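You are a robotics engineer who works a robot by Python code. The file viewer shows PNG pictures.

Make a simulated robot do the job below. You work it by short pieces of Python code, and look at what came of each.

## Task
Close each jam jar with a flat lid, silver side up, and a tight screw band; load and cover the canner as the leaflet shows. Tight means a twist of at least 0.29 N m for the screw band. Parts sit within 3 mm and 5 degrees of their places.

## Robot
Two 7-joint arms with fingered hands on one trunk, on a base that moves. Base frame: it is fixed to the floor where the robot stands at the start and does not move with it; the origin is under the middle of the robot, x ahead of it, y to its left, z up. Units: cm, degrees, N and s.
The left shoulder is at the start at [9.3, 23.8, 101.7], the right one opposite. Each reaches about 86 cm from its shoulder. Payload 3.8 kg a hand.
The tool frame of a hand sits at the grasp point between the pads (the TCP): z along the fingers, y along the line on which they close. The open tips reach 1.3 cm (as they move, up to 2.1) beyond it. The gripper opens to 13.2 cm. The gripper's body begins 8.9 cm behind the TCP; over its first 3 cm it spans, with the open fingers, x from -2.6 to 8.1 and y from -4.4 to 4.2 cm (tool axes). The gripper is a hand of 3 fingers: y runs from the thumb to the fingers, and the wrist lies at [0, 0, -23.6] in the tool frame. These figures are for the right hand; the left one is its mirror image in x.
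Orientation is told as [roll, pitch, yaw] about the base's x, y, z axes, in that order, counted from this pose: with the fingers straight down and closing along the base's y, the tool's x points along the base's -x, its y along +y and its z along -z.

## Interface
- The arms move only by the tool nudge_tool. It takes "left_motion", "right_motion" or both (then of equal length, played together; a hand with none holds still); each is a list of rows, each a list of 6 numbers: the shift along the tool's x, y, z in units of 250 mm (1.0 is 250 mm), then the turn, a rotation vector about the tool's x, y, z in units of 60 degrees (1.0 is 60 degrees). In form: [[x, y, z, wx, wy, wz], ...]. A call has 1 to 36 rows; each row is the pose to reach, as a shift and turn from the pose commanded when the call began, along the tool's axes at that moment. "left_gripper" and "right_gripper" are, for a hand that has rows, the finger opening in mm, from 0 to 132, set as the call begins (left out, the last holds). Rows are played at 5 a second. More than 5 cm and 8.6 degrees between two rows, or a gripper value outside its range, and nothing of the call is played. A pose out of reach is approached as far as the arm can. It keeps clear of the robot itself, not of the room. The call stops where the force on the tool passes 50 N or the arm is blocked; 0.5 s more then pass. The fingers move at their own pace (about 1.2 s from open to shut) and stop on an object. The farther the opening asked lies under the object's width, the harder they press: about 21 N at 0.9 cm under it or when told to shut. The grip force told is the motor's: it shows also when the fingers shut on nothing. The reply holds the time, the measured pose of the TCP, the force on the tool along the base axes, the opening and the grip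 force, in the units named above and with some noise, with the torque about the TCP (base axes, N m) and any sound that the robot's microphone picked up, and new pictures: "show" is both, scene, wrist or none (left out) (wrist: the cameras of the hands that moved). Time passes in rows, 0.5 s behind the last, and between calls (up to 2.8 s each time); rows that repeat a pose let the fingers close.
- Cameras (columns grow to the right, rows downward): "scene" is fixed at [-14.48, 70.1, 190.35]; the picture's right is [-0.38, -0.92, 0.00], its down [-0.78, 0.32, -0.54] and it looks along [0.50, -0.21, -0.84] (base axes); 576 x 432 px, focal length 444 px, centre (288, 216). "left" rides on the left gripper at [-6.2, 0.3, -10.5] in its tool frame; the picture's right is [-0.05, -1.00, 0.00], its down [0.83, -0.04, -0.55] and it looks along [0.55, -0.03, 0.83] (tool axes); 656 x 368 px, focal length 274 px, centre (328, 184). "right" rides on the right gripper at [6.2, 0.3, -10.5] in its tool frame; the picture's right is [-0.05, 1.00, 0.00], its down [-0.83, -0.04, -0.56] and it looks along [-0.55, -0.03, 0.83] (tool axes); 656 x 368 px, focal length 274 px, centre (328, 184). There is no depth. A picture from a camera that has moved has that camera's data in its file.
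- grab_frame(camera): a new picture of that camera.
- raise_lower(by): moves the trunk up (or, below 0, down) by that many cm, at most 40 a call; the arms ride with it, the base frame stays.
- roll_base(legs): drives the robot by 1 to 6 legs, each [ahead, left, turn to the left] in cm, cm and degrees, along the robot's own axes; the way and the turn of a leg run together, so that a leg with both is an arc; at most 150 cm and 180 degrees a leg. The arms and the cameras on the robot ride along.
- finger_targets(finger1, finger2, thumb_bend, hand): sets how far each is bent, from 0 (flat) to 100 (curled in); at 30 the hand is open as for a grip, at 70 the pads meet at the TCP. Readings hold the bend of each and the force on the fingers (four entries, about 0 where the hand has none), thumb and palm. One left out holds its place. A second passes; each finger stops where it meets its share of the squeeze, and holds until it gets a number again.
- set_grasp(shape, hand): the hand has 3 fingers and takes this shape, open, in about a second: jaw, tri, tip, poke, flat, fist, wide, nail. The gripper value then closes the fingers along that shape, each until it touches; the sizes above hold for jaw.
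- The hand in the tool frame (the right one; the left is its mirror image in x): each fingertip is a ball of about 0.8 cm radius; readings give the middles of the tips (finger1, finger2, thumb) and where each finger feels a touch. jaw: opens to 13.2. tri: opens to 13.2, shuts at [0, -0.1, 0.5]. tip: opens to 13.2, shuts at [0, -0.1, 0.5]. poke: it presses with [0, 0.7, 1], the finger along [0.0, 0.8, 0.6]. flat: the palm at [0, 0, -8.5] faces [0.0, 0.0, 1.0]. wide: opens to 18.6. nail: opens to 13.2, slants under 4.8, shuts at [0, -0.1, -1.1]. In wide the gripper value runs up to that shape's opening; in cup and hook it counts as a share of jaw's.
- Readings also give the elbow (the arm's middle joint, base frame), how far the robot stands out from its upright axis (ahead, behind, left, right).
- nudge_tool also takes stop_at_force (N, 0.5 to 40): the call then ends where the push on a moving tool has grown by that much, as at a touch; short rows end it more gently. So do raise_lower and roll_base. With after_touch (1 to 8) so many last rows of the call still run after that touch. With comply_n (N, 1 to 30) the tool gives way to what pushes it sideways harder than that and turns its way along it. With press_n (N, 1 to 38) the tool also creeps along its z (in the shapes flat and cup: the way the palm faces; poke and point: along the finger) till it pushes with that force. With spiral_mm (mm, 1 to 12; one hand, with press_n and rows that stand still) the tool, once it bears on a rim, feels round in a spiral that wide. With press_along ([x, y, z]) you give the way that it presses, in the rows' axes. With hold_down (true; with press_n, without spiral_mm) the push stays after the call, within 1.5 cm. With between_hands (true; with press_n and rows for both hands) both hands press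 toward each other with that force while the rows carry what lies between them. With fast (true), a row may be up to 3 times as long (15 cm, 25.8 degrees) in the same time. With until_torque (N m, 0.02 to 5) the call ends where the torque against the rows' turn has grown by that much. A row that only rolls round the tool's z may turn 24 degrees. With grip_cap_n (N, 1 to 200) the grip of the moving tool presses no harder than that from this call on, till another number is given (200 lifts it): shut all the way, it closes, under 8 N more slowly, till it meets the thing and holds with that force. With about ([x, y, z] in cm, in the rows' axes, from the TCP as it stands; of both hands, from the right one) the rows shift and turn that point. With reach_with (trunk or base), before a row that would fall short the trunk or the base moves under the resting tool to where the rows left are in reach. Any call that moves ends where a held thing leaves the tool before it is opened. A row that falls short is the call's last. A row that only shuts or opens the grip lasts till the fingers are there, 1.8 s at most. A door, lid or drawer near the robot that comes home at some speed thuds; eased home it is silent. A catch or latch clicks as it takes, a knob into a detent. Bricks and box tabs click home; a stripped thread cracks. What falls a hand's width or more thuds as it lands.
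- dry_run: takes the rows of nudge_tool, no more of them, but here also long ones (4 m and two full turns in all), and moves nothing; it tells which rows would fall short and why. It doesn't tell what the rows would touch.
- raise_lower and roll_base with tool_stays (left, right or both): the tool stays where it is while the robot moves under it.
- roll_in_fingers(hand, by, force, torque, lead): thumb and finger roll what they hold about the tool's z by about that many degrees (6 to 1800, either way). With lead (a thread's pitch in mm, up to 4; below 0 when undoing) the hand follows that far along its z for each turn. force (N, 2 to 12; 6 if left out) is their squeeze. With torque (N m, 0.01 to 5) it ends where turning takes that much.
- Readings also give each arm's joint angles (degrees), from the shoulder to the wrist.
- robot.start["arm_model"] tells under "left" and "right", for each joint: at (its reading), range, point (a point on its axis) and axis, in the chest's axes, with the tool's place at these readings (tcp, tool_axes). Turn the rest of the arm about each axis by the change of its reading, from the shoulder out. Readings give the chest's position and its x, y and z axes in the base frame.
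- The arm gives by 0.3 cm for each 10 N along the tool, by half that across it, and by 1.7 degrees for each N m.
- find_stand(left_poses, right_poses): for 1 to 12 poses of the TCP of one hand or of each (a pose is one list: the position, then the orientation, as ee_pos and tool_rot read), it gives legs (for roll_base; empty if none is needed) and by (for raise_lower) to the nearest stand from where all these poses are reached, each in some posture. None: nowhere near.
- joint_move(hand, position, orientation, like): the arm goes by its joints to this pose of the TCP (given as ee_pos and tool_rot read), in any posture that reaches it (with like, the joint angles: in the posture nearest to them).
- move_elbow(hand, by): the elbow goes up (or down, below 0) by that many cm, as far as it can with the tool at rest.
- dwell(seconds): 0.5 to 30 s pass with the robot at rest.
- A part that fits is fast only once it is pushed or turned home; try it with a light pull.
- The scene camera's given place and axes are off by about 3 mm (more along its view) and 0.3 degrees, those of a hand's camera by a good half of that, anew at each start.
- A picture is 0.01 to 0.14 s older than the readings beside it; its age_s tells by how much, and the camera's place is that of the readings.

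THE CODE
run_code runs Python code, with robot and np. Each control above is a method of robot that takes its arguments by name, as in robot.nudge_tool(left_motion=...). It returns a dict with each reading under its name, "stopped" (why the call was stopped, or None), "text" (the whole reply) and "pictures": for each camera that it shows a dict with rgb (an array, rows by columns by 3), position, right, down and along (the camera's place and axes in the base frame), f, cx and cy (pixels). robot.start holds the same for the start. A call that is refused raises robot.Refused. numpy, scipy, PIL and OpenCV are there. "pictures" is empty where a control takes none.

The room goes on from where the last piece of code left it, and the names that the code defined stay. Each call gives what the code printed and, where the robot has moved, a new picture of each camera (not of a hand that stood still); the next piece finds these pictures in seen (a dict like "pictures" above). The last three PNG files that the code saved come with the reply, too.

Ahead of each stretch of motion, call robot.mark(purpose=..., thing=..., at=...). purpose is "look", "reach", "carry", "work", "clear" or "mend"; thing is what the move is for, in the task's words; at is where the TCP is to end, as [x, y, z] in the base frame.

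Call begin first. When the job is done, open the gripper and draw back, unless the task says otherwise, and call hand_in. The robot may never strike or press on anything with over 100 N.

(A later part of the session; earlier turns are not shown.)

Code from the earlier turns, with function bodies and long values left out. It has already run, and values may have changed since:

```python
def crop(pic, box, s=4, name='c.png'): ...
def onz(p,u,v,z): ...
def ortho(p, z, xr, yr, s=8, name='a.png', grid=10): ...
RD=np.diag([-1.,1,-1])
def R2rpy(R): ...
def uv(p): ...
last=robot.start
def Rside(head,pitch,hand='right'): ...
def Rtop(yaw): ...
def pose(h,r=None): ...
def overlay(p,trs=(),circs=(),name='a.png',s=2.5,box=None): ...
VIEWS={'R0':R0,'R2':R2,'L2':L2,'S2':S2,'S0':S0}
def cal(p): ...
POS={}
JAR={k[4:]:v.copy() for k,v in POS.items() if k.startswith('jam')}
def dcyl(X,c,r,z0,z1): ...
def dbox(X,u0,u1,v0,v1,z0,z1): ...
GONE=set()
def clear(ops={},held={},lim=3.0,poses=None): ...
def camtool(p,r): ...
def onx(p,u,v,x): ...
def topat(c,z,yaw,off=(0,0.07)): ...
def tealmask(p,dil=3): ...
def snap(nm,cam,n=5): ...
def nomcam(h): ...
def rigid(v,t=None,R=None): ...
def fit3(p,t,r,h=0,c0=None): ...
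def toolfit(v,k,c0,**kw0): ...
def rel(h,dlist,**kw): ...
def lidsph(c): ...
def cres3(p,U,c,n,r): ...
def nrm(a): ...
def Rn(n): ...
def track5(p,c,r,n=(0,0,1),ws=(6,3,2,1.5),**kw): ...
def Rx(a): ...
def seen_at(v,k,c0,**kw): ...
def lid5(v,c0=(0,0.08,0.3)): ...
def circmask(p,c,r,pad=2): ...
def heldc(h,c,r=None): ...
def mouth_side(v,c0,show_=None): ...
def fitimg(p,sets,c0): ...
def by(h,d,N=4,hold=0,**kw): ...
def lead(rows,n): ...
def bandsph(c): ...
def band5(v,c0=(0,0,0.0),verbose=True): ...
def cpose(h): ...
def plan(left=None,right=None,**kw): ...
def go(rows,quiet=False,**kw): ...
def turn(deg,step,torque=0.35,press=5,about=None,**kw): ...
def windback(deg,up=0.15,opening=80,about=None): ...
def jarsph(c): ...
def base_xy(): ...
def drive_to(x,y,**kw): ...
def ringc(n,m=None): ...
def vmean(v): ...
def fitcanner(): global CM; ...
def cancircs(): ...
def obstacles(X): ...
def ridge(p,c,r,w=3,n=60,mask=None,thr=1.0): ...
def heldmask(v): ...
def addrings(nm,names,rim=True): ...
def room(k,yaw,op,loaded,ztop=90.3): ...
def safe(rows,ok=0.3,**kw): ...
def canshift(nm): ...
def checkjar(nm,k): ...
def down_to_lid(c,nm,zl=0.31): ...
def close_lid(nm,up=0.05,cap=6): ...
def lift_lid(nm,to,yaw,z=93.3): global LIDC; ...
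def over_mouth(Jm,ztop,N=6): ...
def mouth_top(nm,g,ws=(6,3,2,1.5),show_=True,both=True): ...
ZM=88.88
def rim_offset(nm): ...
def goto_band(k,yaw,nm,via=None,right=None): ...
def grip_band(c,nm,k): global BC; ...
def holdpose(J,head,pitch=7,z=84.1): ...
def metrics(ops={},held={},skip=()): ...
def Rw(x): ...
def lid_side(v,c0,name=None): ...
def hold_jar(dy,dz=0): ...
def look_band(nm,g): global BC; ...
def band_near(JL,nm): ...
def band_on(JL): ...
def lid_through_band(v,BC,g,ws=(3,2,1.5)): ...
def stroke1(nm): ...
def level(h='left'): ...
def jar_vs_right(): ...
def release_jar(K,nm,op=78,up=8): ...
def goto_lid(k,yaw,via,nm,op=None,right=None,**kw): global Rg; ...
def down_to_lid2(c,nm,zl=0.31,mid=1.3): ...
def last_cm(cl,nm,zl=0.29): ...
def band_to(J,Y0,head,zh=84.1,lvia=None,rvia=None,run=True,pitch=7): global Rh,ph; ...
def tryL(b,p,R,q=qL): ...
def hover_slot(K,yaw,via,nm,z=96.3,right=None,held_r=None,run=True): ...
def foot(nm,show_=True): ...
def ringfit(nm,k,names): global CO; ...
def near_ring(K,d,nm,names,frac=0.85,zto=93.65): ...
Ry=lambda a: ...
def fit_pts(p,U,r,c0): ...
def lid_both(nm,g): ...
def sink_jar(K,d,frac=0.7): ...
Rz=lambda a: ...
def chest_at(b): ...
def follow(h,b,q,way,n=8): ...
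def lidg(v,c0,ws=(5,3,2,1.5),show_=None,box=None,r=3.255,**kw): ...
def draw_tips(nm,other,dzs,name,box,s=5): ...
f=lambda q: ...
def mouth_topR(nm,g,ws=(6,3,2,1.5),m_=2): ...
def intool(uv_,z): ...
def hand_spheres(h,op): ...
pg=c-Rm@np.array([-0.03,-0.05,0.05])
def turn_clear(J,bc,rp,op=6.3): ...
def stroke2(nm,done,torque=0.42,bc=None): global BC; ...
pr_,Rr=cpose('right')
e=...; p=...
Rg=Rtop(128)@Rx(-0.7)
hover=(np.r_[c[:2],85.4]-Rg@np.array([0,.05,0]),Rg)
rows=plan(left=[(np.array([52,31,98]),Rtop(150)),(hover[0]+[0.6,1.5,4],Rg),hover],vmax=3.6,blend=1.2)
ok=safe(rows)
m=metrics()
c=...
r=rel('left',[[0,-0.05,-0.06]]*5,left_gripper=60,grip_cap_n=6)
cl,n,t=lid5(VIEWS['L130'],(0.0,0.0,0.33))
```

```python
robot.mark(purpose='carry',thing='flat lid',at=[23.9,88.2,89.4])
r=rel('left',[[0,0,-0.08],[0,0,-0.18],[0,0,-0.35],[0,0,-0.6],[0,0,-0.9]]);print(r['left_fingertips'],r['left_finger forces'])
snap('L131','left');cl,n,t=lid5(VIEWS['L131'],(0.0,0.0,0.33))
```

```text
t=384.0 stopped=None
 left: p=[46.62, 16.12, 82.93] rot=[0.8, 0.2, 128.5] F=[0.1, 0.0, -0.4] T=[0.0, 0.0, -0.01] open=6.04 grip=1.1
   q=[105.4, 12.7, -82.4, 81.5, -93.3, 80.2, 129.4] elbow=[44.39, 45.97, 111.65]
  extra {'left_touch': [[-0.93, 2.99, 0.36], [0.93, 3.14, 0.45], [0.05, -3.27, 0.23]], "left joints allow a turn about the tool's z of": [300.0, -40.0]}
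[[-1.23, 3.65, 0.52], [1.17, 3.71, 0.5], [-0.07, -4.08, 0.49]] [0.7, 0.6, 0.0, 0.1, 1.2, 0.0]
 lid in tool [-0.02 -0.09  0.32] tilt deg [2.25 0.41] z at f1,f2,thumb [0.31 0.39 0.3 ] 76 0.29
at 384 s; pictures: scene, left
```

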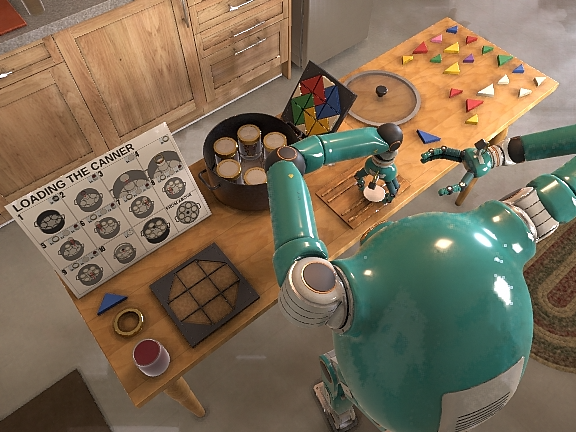

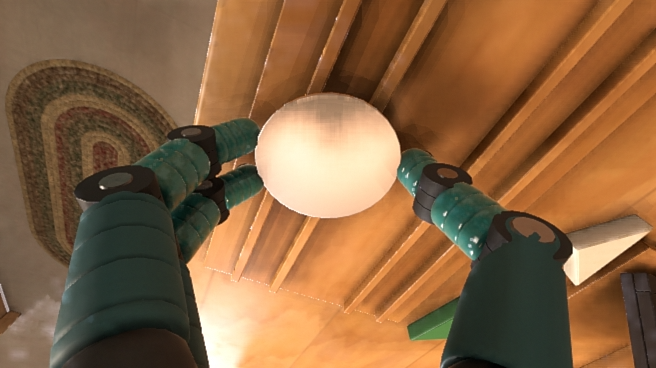

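```python
GONE.add('lid_FM');LIDC=cl
ok=lift_lid('L132',base_xy()+[38,2],132,z=93.3);print(ok,LIDC)
ortho(cal(VIEWS['S126']),0.0,(-60,110),(0,190),s=4,name='a.png',grid=20)
snap('R132','right');ortho(rigid(VIEWS['R132']),0.0,(-60,110),(0,260),s=4,name='b.png',grid=20)
print({k:v for k,v in last.items() if 'stand' in k or 'ahead' in k})
```

```text
clear left {'table': (2.2, 1), 'rack': (0.7, 1)}
 hands apart 7.5 3
t=387.5 stopped=None
 left: p=[44.86, 31.83, 93.47] rot=[0.9, -0.1, 131.9] F=[0.6, -0.1, 0.2] T=[0.02, 0.01, -0.02] open=6.04 grip=1.2
   q=[107.2, 43.5, -74.0, 114.4, -84.3, 87.6, 136.0] elbow=[44.25, 61.72, 117.86]
  extra {'left_touch': [[-0.95, 2.97, 0.36], [0.87, 3.08, 0.52], [0.1, -3.28, 0.31]], "left joints allow a turn about the tool's z of": [300.0, -30.0]}
[0.6, 0.7, 0.0, 0.0, 1.3, 0.1]
 lid in tool [ 0.01 -0.08  0.31] tilt deg [3.28 0.71] z at f1,f2,thumb [0.29 0.4  0.27] 83 0.21
True [ 0.01 -0.08  0.31]
{'stands out': [44.9, 28.0, 37.2, 62.0]}
at 387 s; pictures: scene, left, a.png, b.png
```

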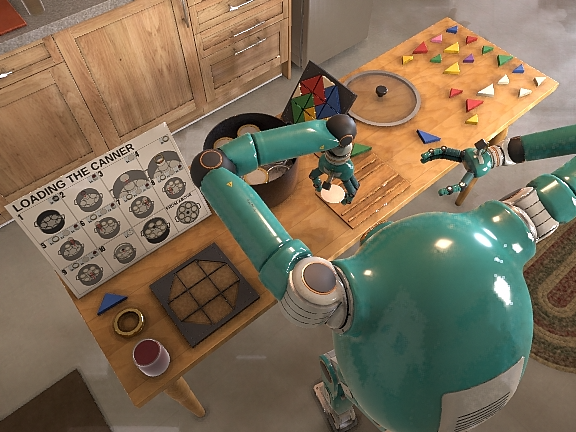

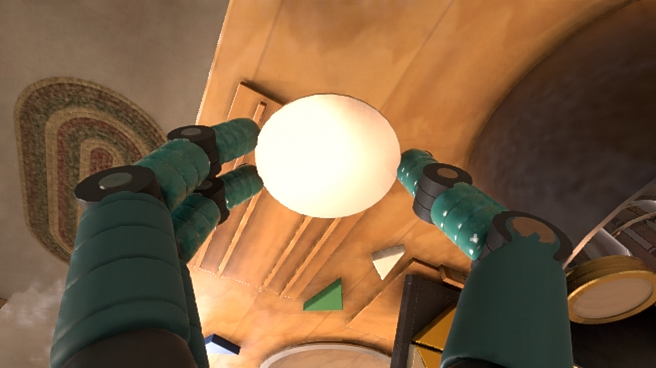

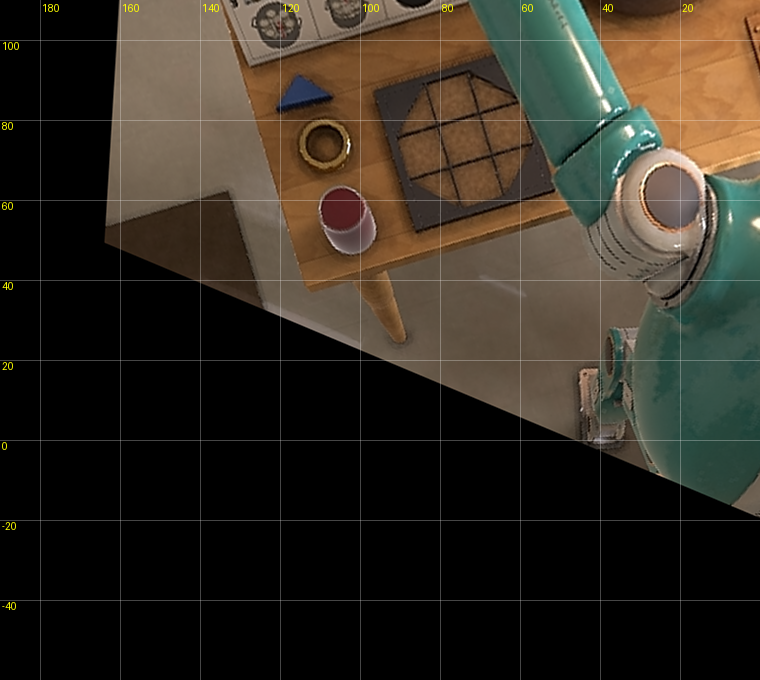

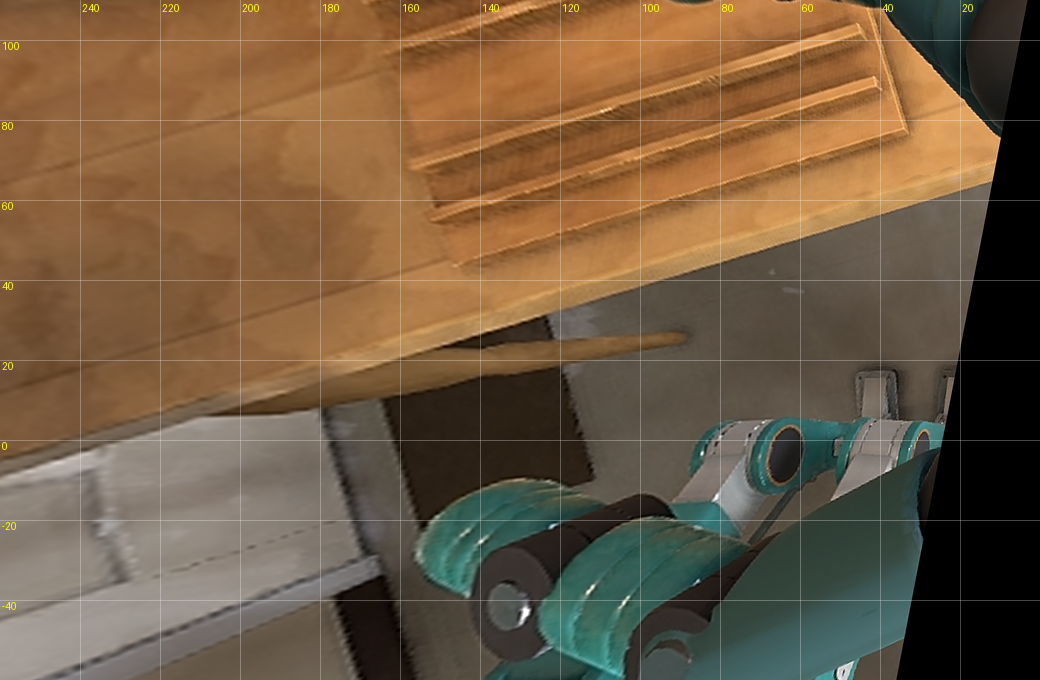

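```python
ortho(rigid(VIEWS['R77']),0.0,(-110,60),(0,220),s=4,name='a.png',grid=20)
ortho(rigid(VIEWS['R66']),0.0,(-110,60),(0,220),s=4,name='b.png',grid=20)
```

```text
at 387 s; pictures: a.png, b.png
```

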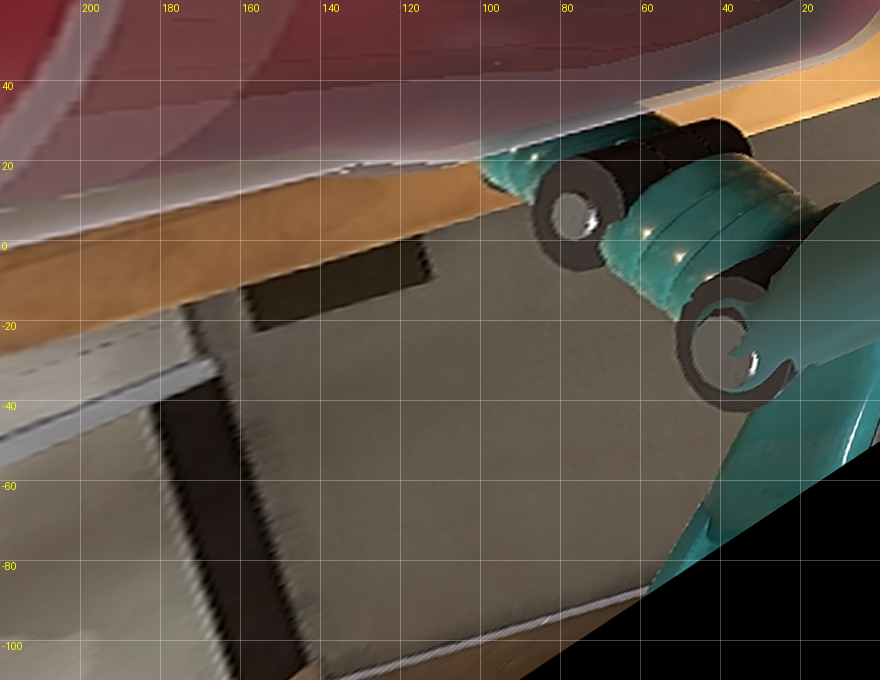

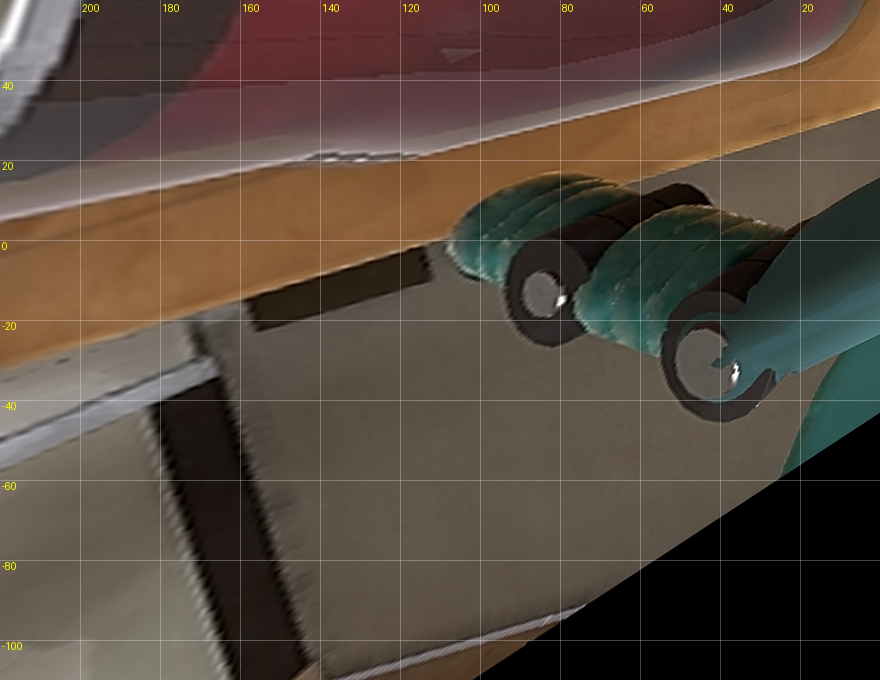

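```python
off=heldc('left',LIDC)[:2]-base_xy();tgt=JAR['J1'][:2]-off;print(tgt)
r=drive_to(*tgt);print(r['left_finger forces'])
snap('L133','left');cl,n,t=lid5(VIEWS['L133'],LIDC)
Jm=mouth_top('L133',JAR['J1'],both=False)
snap('R133','right');ms=mouth_side(VIEWS['R133'],np.r_[JAR['J1'][:2],ZM]);crop(VIEWS['R133'],(0,0,656,368),s=2,name='c.png')
```

```text
[-14.26  86.18]
t=392.9 stopped=None
 left: p=[23.83, 87.82, 93.56] rot=[0.9, -0.1, 131.8] F=[0.5, 0.8, -0.6] T=[0.03, 0.0, 0.0] open=6.04 grip=1.0
   q=[107.2, 43.4, -74.0, 114.4, -84.3, 87.7, 136.0] elbow=[23.3, 118.05, 118.01]
 right: p=[18.13, 60.09, 94.62] rot=[0.5, 79.9, -99.3] F=[-0.4, -0.9, -0.4] T=[0.01, -0.01, 0.0] open=10.15 grip=0.0
   q=[41.8, 109.8, -69.0, 118.2, 18.5, 59.2, 128.0] elbow=[-4.65, 31.27, 121.33]
 base=[-14.2, 86.34, 0.1] chest=[-12.42, 86.26, 113.67] pitch=18.6
[0.5, 0.7, 0.0, 0.0, 1.3, 0.1]
 lid in tool [-0.02 -0.09  0.31] tilt deg [2.6  0.61] z at f1,f2,thumb [0.3  0.39 0.28] 75 0.32
 outer (array([24.12, 88.36, 88.88]), 3.21, 48, 0.19)
 mouth-lid [ 0.23  0.5  -4.37]
 mouth (side view) [24.06 87.97 89.21] med 0.31
at 393 s; pictures: scene, right, left, a.png, c.png
```

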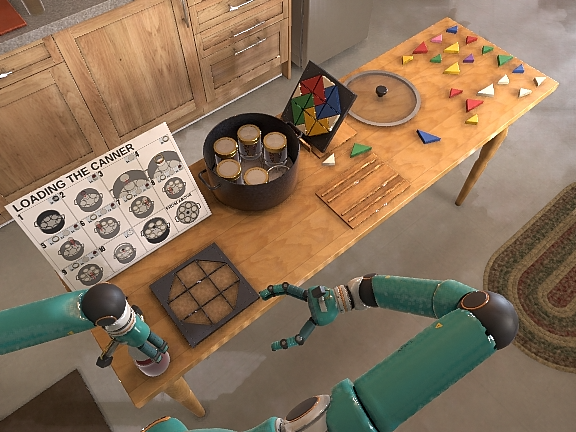

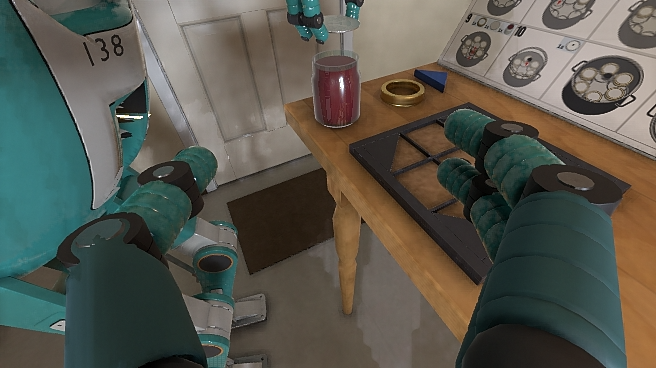

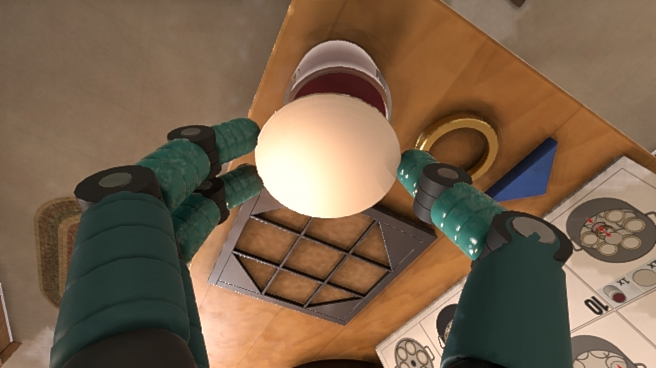

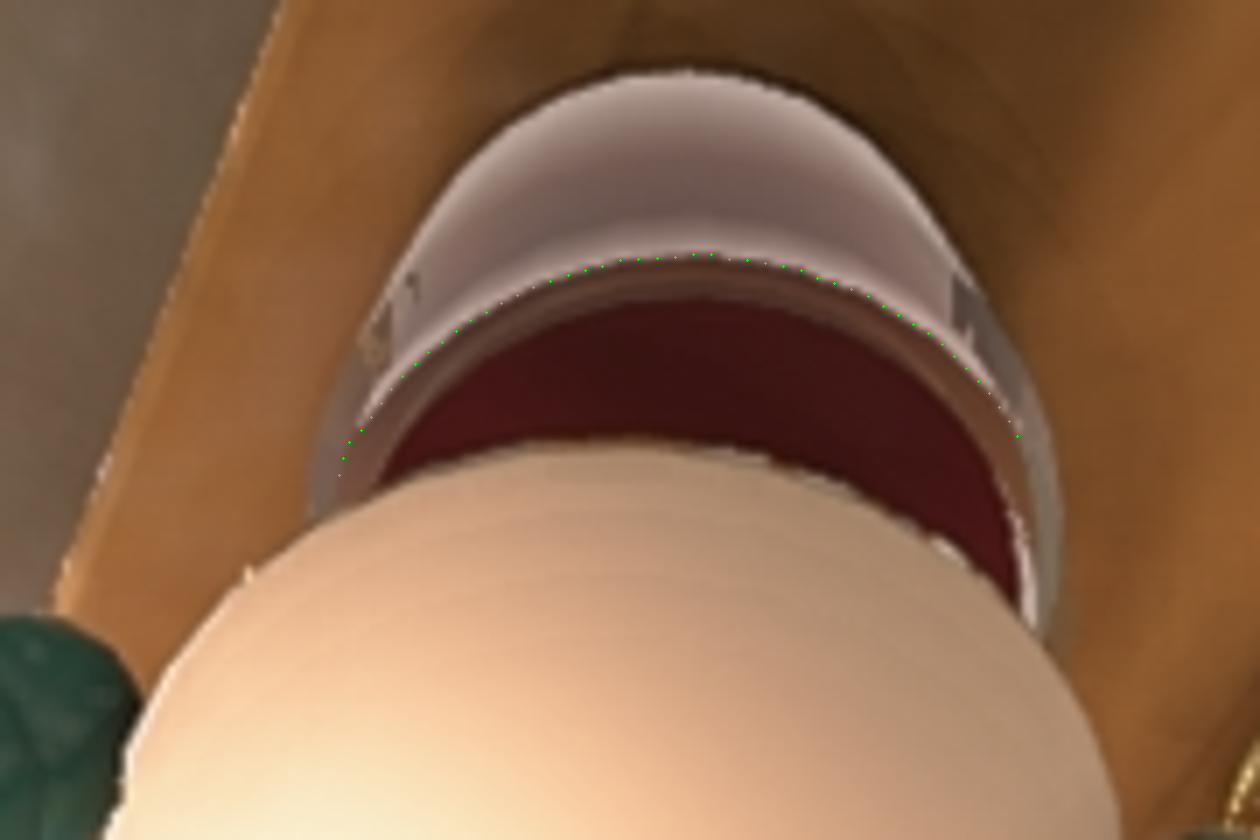

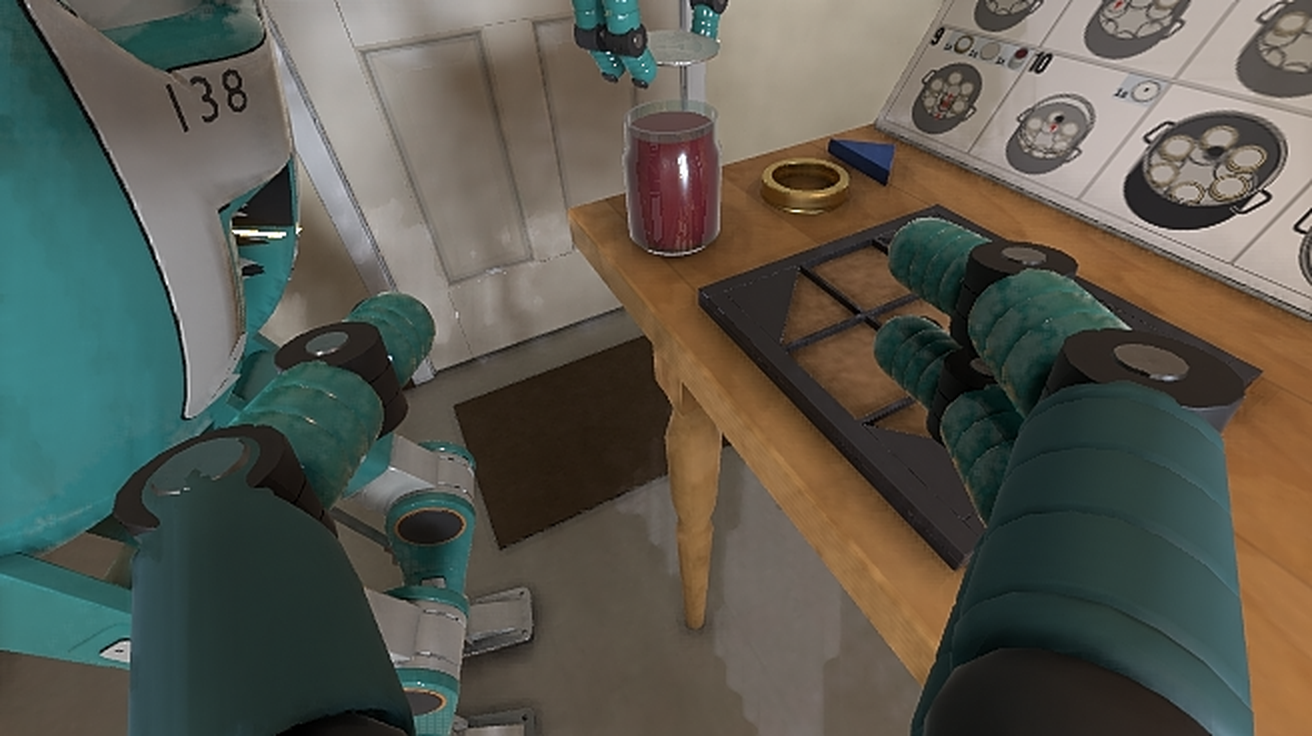

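```python
LIDC=np.array([0.0,-0.085,0.31]);JAR['J1']=Jm.copy()
p0,Rc=cpose('left');Rm=pose('left')[1]@Ry(2.4)
r=go(plan(left=[(np.r_[Jm[:2],89.9]-Rm@LIDC,Rc@Ry(2.4))],N=6));print(r['left_finger forces'])
snap('L134','left');cl,n,t=lid5(VIEWS['L134'],LIDC);print('lid normal',np.degrees((pose('left')[1]@n)[:2]))
J2_=mouth_top('L134',Jm,ws=(4,3,2,1.5),both=False);print(heldc('left',LIDC))
```

```text
t=394.5 stopped=None
 left: p=[23.98, 88.44, 90.13] rot=[1.0, 2.4, 131.8] F=[0.7, -0.4, 0.1] T=[0.06, -0.01, 0.0] open=6.04 grip=1.1
   q=[103.2, 44.6, -76.1, 117.0, -90.8, 83.8, 136.5] elbow=[23.13, 119.28, 115.65]
  extra {'left_touch': [[-1.04, 2.97, 0.48], [1.01, 3.14, 0.53], [0.03, -3.28, 0.31]], "left joints allow a turn about the tool's z of": [300.0, -30.0]}
[0.6, 0.7, 0.0, 0.0, 1.2, 0.0]
 lid in tool [-0.   -0.08  0.3 ] tilt deg [3.09 0.93] z at f1,f2,thumb [0.3  0.41 0.25] 77 0.22
lid normal [ 0.51 -0.47]
 outer (array([24.02, 88.4 , 88.88]), 3.21, 29, 0.13)
 mouth-lid [-0.03 -0.09 -0.94]
[24.05 88.48 89.82]
at 395 s; pictures: scene, left, a.png
```

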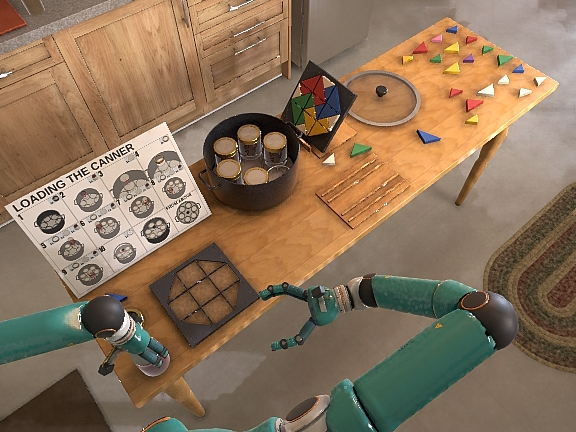

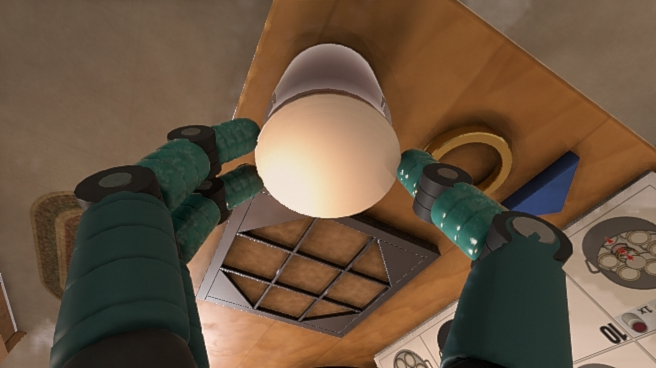

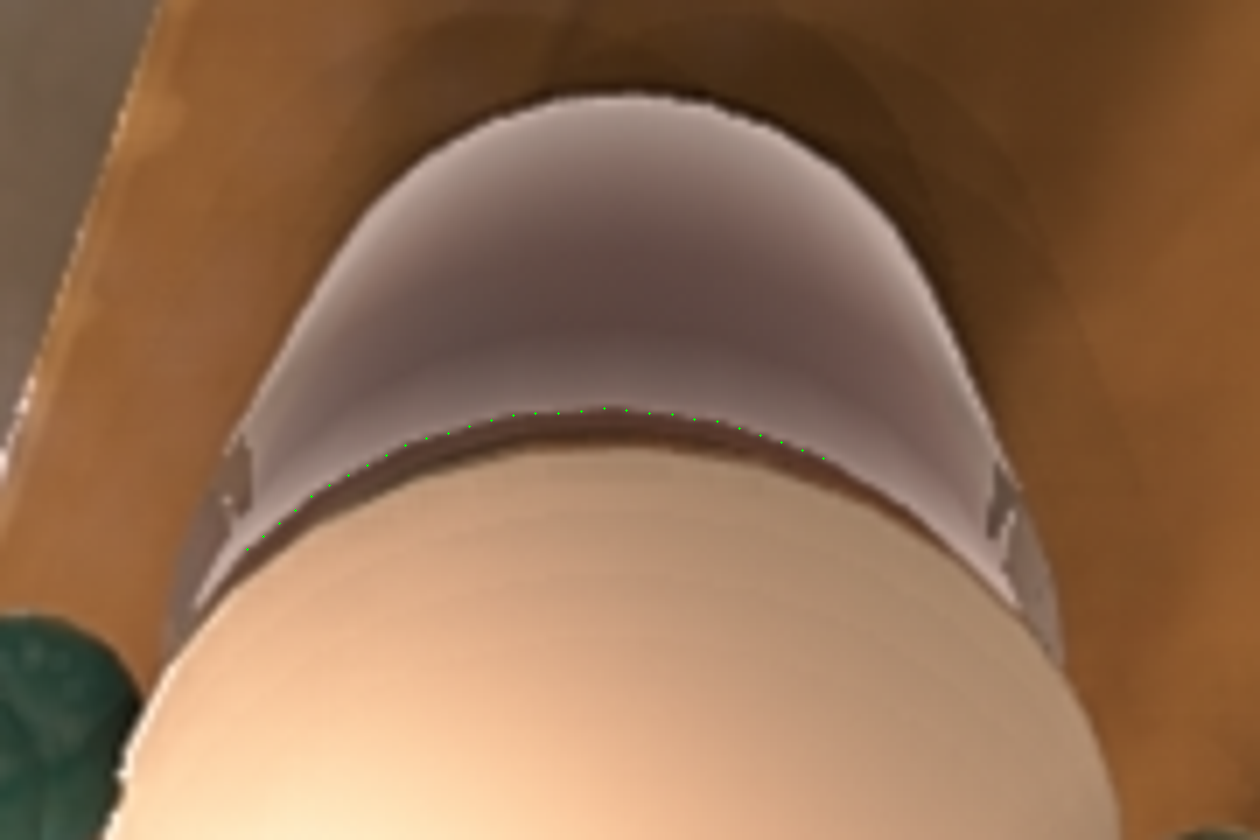

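```python
r=by('left',[-0.02,-0.06,-0.82],N=4);print(r['left_finger forces'],heldc('left',LIDC))
snap('L135','left');lid5(VIEWS['L135'],LIDC);d=rim_offset('L135')
```

```text
t=395.7 stopped=None
 left: p=[24.06, 88.44, 89.29] rot=[1.0, 2.4, 131.8] F=[-0.1, -0.4, 0.8] T=[-0.02, 0.01, 0.01] open=6.04 grip=0.9
   q=[102.5, 44.2, -76.7, 116.9, -91.8, 83.3, 136.7] elbow=[23.35, 119.14, 115.36]
  extra {'left_touch': [[-0.96, 3.05, 0.31], [0.88, 3.14, 0.39], [0.1, -3.23, 0.26]], "left joints allow a turn about the tool's z of": [300.0, -30.0]}
[0.4, 0.7, 0.0, 0.0, 0.9, 0.0] [24.13 88.48 88.98]
 lid in tool [ 0.01 -0.07  0.25] tilt deg [2.54 1.05] z at f1,f2,thumb [0.27 0.36 0.19] 73 0.22
 outer None
at 396 s; pictures: scene, left, a.png
```

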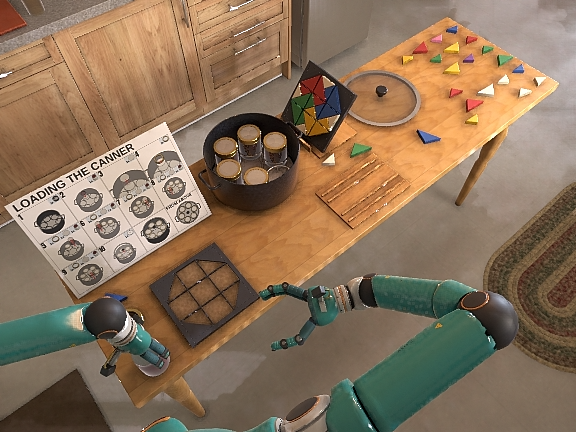

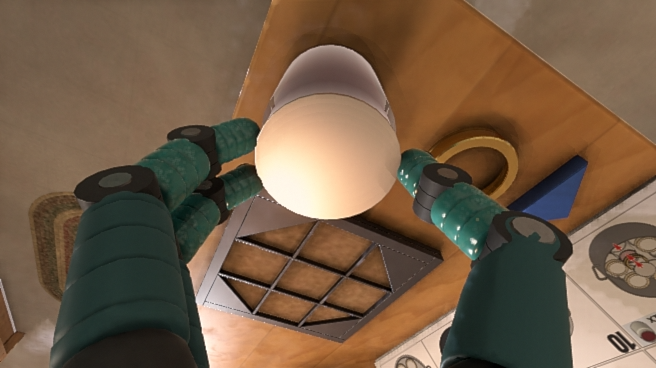

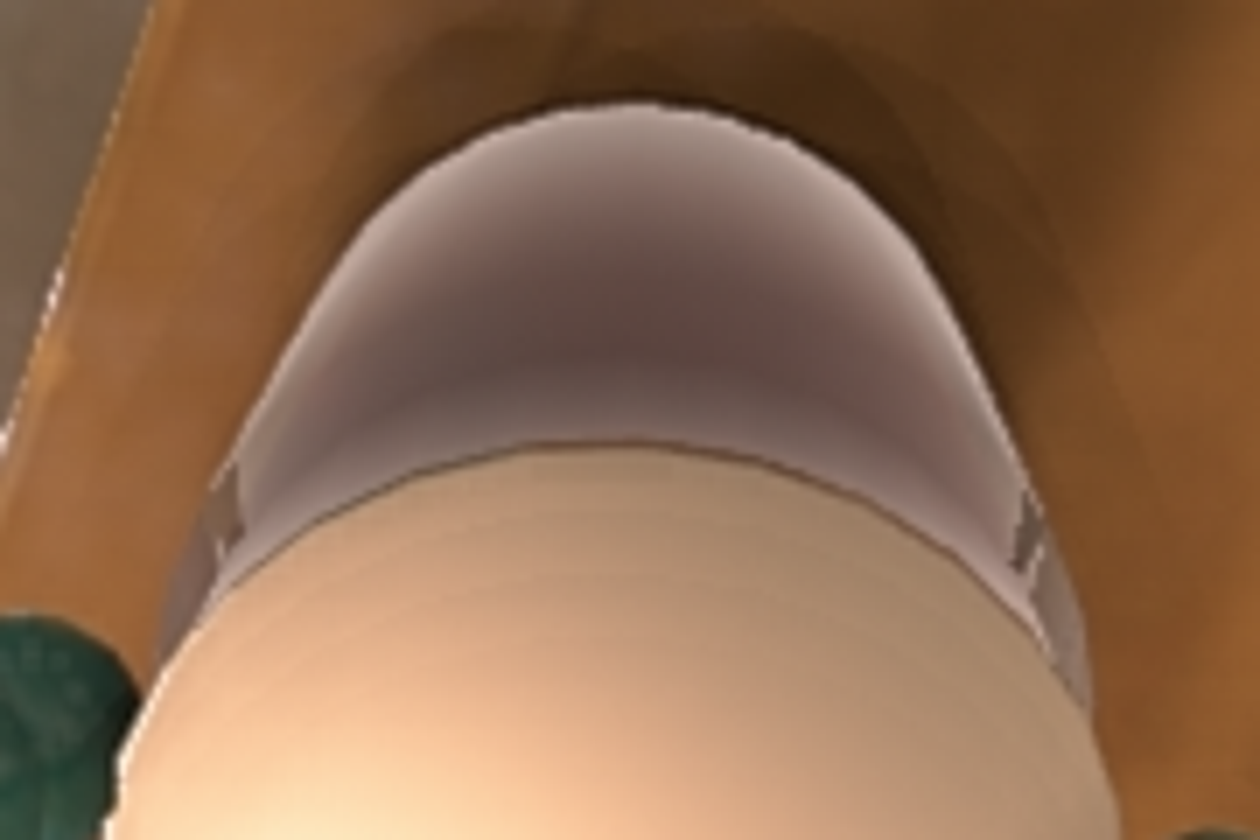

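```python
Jm=np.array([24.08,88.44,ZM]);JAR['J1']=Jm.copy();B=POS['hole_B1']
ph,Rh=holdpose(Jm,62,7,84.4);p0,Rc=cpose('left')
left=[(p0+[0,0,3.4],Rc),topat(B-[1.5,0.5,0],92.4,148),topat(B,85.6,152)]
right=[(np.array([18.5,73,89]),Rside(69,8)),(ph-6.2*Rh[:,2]+[0,0,0.4],Rh)]
rows=plan(left=left,right=right,blend=0.9,vmax=2.4)
ops={'left':8.4};ok=safe(rows,ops=ops);m=metrics(ops=ops);print(len(rows['left_motion']),{k:round(float(v),1) for k,v in m.items() if v<4 or k[1]=='wrist'})
if ok and m['right','J1']>2 and m['apart']>2:
    robot.mark(purpose='reach',thing='screw band and jam jar',at=[float(B[0]),float(B[1]),81.5])
    r=go(lead(rows,2),left_gripper=84);snap('L136','left');c,t=seen_at(VIEWS['L136'],'hole',B)
    snap('R136','right');cl_=lid_side(VIEWS['R136'],np.r_[Jm[:2],89.2],name='b.png')
```

```text
clear left {'J1': (0.5, 1)}
 clear right {'tray': (2.2, 13)}
 hands apart 7.6 13
13 {('left', 'J1'): 0.5, ('left', 'B1'): 3.1, ('left', 'wrist'): 38.9, ('right', 'table'): 3.5, ('right', 'tray'): 2.2, ('right', 'J1'): 3.8, ('right', 'wrist'): 31.8}
t=400.2 stopped=None
 left: p=[36.22, 92.36, 85.66] rot=[0.3, -0.2, 151.8] F=[-0.1, 0.1, -0.3] T=[0.0, 0.01, -0.05] open=8.1 grip=0.0
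   q=[99.0, 42.6, -78.0, 90.8, -91.9, 82.9, 131.3] elbow=[23.25, 119.06, 113.07]
 right: p=[21.03, 82.45, 85.59] rot=[1.3, 83.1, -116.6] F=[0.7, -0.5, 0.0] T=[-0.03, 0.01, 0.0] open=10.15 grip=0.1
   q=[18.6, 57.0, -43.4, 130.1, 52.5, -2.0, 73.9] elbow=[-5.54, 36.82, 93.37]
  extra {"left joints allow a turn about the tool's z of": [300.0, -40.0], "right joints allow a turn about the tool's z of": [140.0, -360.0]}
 seen hole [36.08 92.26 81.5 ] map [36.26 92.31 81.37] rms 0.17 90
 lid (side view) [23.94 88.48 89.31] 0.12 in tool [ 4.5  -0.24  6.2 ]
at 400 s; pictures: scene, right, left, b.png
```

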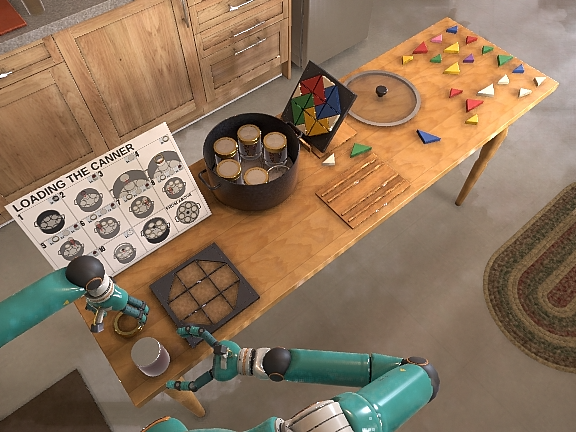

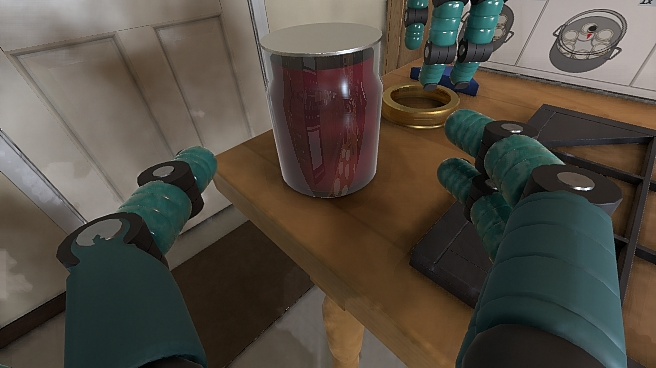

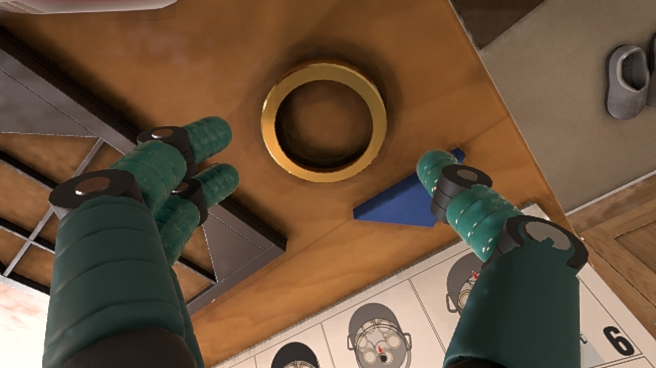

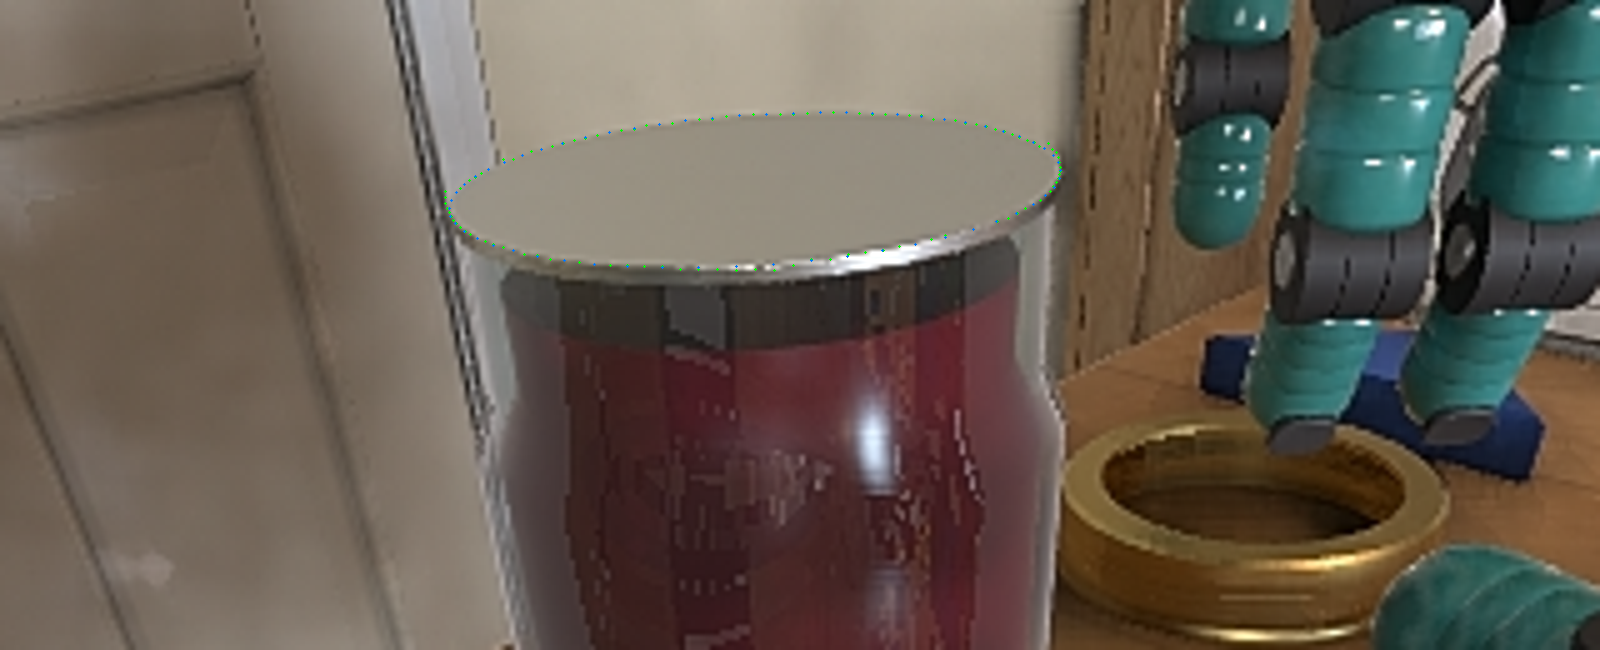

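```python
p=rigid(VIEWS['L136']);T=np.array([onz(p,np.array(q,float),z) for q,z in(((353,206),81.2),((462,147),81.2),((354,218),81.2))]).reshape(3,-1)
p0,Rc=cpose('left');Rm=pose('left')[1];c[2]=81.47
pg=c-Rm@np.array([-0.03,-0.05,0.05]);th=pg+Rm@np.array([0,-5.0,0.4]);e=(T[1]-T[0])[:2];e/=np.linalg.norm(e);dth=abs(np.cross(e,(th-T[0])[:2]));print(T,th,dth)
pr_,Rr=cpose('right');Rrm=pose('right')[1];pgr=cl_-Rrm@np.array([4.9,-0.4,-0.15])
rows=plan(left=[(pg,Rtop(R2rpy(Rc)[2]))],right=[(pgr,Rr)],N=7);ok=safe(rows,lim=2);m=metrics()
if ok and dth>1.8 and m['apart']>1:
    r=go(rows);print(r['left_finger forces'],r['right_finger forces'])
    snap('R137','right');cl_=lid_side(VIEWS['R137'],cl_)
    snap('L137','left');c3,n,t=band5(VIEWS['L137'],[-.03,-.05,0.05])
```

```text
Traceback (most recent call last):
  File "code207", line 1, in <module>
    p=rigid(VIEWS['L136']);T=np.array([onz(p,np.array(q,float),z) for q,z in(((353,206),81.2),((462,147),81.2),((354,218),81.2))]).reshape(3,-1)
                                       ~~~^^^^^^^^^^^^^^^^^^^^^^^
TypeError: onz() missing 1 required positional argument: 'z'
at 400 s; pictures: none, as the robot has not moved
```

```python
p=rigid(VIEWS['L136']);T=np.array([onz(p,q[0],q[1],z) for q,z in(((353,206),81.2),((462,147),81.2),((354,218),81.2))]).reshape(3,-1)
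p0,Rc=cpose('left');Rm=pose('left')[1];c[2]=81.47
pg=c-Rm@np.array([-0.03,-0.05,0.05]);th=pg+Rm@np.array([0,-5.0,0.4]);e=(T[1]-T[0])[:2];e/=np.linalg.norm(e);w_=(th-T[0])[:2];dth=abs(e[0]*w_[1]-e[1]*w_[0]);print(T,th,dth)
pr_,Rr=cpose('right');Rrm=pose('right')[1];pgr=cl_-Rrm@np.array([4.9,-0.4,-0.15])
rows=plan(left=[(pg,Rtop(R2rpy(Rc)[2]))],right=[(pgr,Rr)],N=7);ok=safe(rows,lim=2);m=metrics()
if ok and dth>1.6 and m['apart']>1:
    r=go(rows);print(r['left_finger forces'],r['right_finger forces'])
    snap('R137','right');cl_=lid_side(VIEWS['R137'],cl_)
    snap('L137','left');c3,n,t=band5(VIEWS['L137'],[-.03,-.05,0.05])
```

```text
[[41.99 91.61 81.2 ]
 [40.64 99.22 81.2 ]
 [43.02 91.26 81.2 ]] [38.44 96.6  81.09] 2.6184279261406114
 clear left {'table': (0.2, 7), 'B1': (0.2, 7)}
 clear right {'tray': (1.4, 7), 'J1': (1.1, 7)}
 hands apart 1.4 7
t=402.1 stopped=None
 left: p=[36.1, 92.2, 81.45] rot=[0.3, -0.2, 151.8] F=[0.8, -0.6, 0.3] T=[0.0, -0.02, 0.0] open=8.1 grip=0.1
   q=[96.6, 40.7, -81.2, 89.0, -94.4, 78.6, 131.2] elbow=[23.17, 118.3, 111.25]
 right: p=[24.19, 87.97, 84.57] rot=[1.1, 83.2, -116.8] F=[1.1, 0.2, -0.6] T=[0.03, -0.03, 0.0] open=10.15 grip=0.0
   q=[23.2, 43.2, -42.7, 123.4, 49.3, -11.0, 73.0] elbow=[-3.74, 42.25, 87.91]
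  extra {"left joints allow a turn about the tool's z of": [300.0, -40.0], "right joints allow a turn about the tool's z of": [140.0, -360.0]}
[0.0, 0.0, 0.1, 0.1, 0.1, 0.0] [0.0, 0.0, 0.0, 0.1, 0.0, 0.0]
 lid (side view) [23.95 88.52 89.26] 0.13 in tool [ 4.7  -0.46 -0.19]
 band in tool [-0.06 -0.06  0.03] tilt deg [-1.1   0.23] 89 0.16 | level fit [-0.08 -0.06 -0.03] 0.3
at 402 s; pictures: scene, right, left
```

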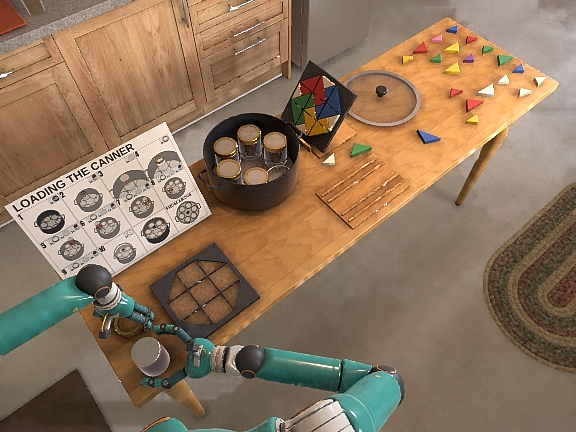

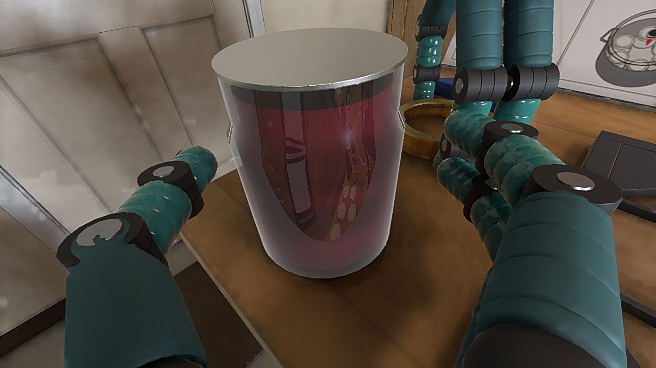

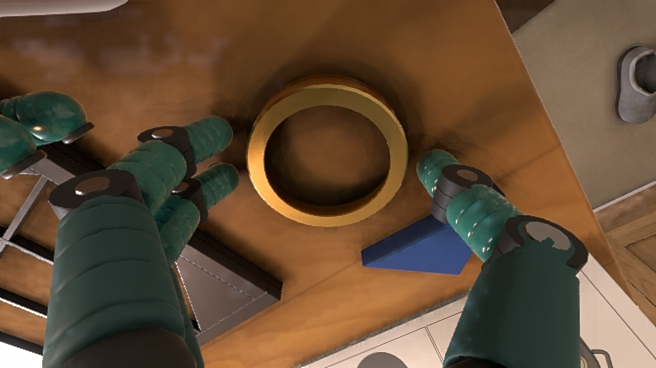

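```python
r=go({'left_motion':[[0,0,0,0,0,0]]*3,'right_motion':[[-0.15/25,-0.04/25,0,0,0,0]]*3},left_gripper=50,right_gripper=55,grip_cap_n=200);print(r['left_finger forces'],r['right_finger forces'])
snap('L138','left');c3,n,t=band5(VIEWS['L138'],[-.06,-.06,0]);GONE.add('B1');BC=RD@t['c']
snap('R138','right');cl_=lid_side(VIEWS['R138'],cl_);print(turn_clear(Jm,BC,pose('right')),turn_clear(Jm,BC,pose('right'),8.0))
```

```text
t=403.2 stopped=None
 left: p=[36.12, 92.2, 81.44] rot=[0.3, -0.2, 151.8] F=[-0.4, 0.6, 0.9] T=[-0.03, 0.0, 0.01] open=6.35 grip=21.3
   q=[96.6, 40.8, -81.2, 89.1, -94.4, 78.6, 131.2] elbow=[23.17, 118.3, 111.25]
 right: p=[24.17, 87.81, 84.39] rot=[1.0, 83.2, -116.9] F=[1.4, 0.2, 0.5] T=[-0.01, 0.02, 0.02] open=6.66 grip=20.7
   q=[23.3, 43.3, -42.8, 123.2, 49.4, -10.8, 72.9] elbow=[-3.8, 42.5, 87.74]
  extra {'left_mean force': [0.0, -0.22, -0.13], 'left_touch': [[-1.04, 3.36, 0.54], [1.1, 3.43, 0.59], [0.11, -3.65, 0.35]], 'right_mean force': [0.05, 0.28, -0.04], 'right_touch': [[1.08, 3.13, 0.49], [-1.08, 2.97, 0.6], [0.07, -3.88, 0.22]], "left joints allow a turn about the tool's z of": [300.0, -40.0], "right joints allow a turn about the tool's z of": [140.0, -360.0]}
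[9.4, 10.4, 0.1, 0.1, 18.9, 0.0] [1.3, 1.3, 0.0, 0.1, 1.9, 0.1]
 band in tool [-0.02 -0.04 -0.01] tilt deg [-0.96 -0.07] 90 0.23 | level fit [-0.05 -0.04 -0.06] 0.35
 lid (side view) [23.92 88.4  89.18] 0.14 in tool [ 4.81 -0.49 -0.17]
1.37 1.22
at 403 s; pictures: scene, right, left
```

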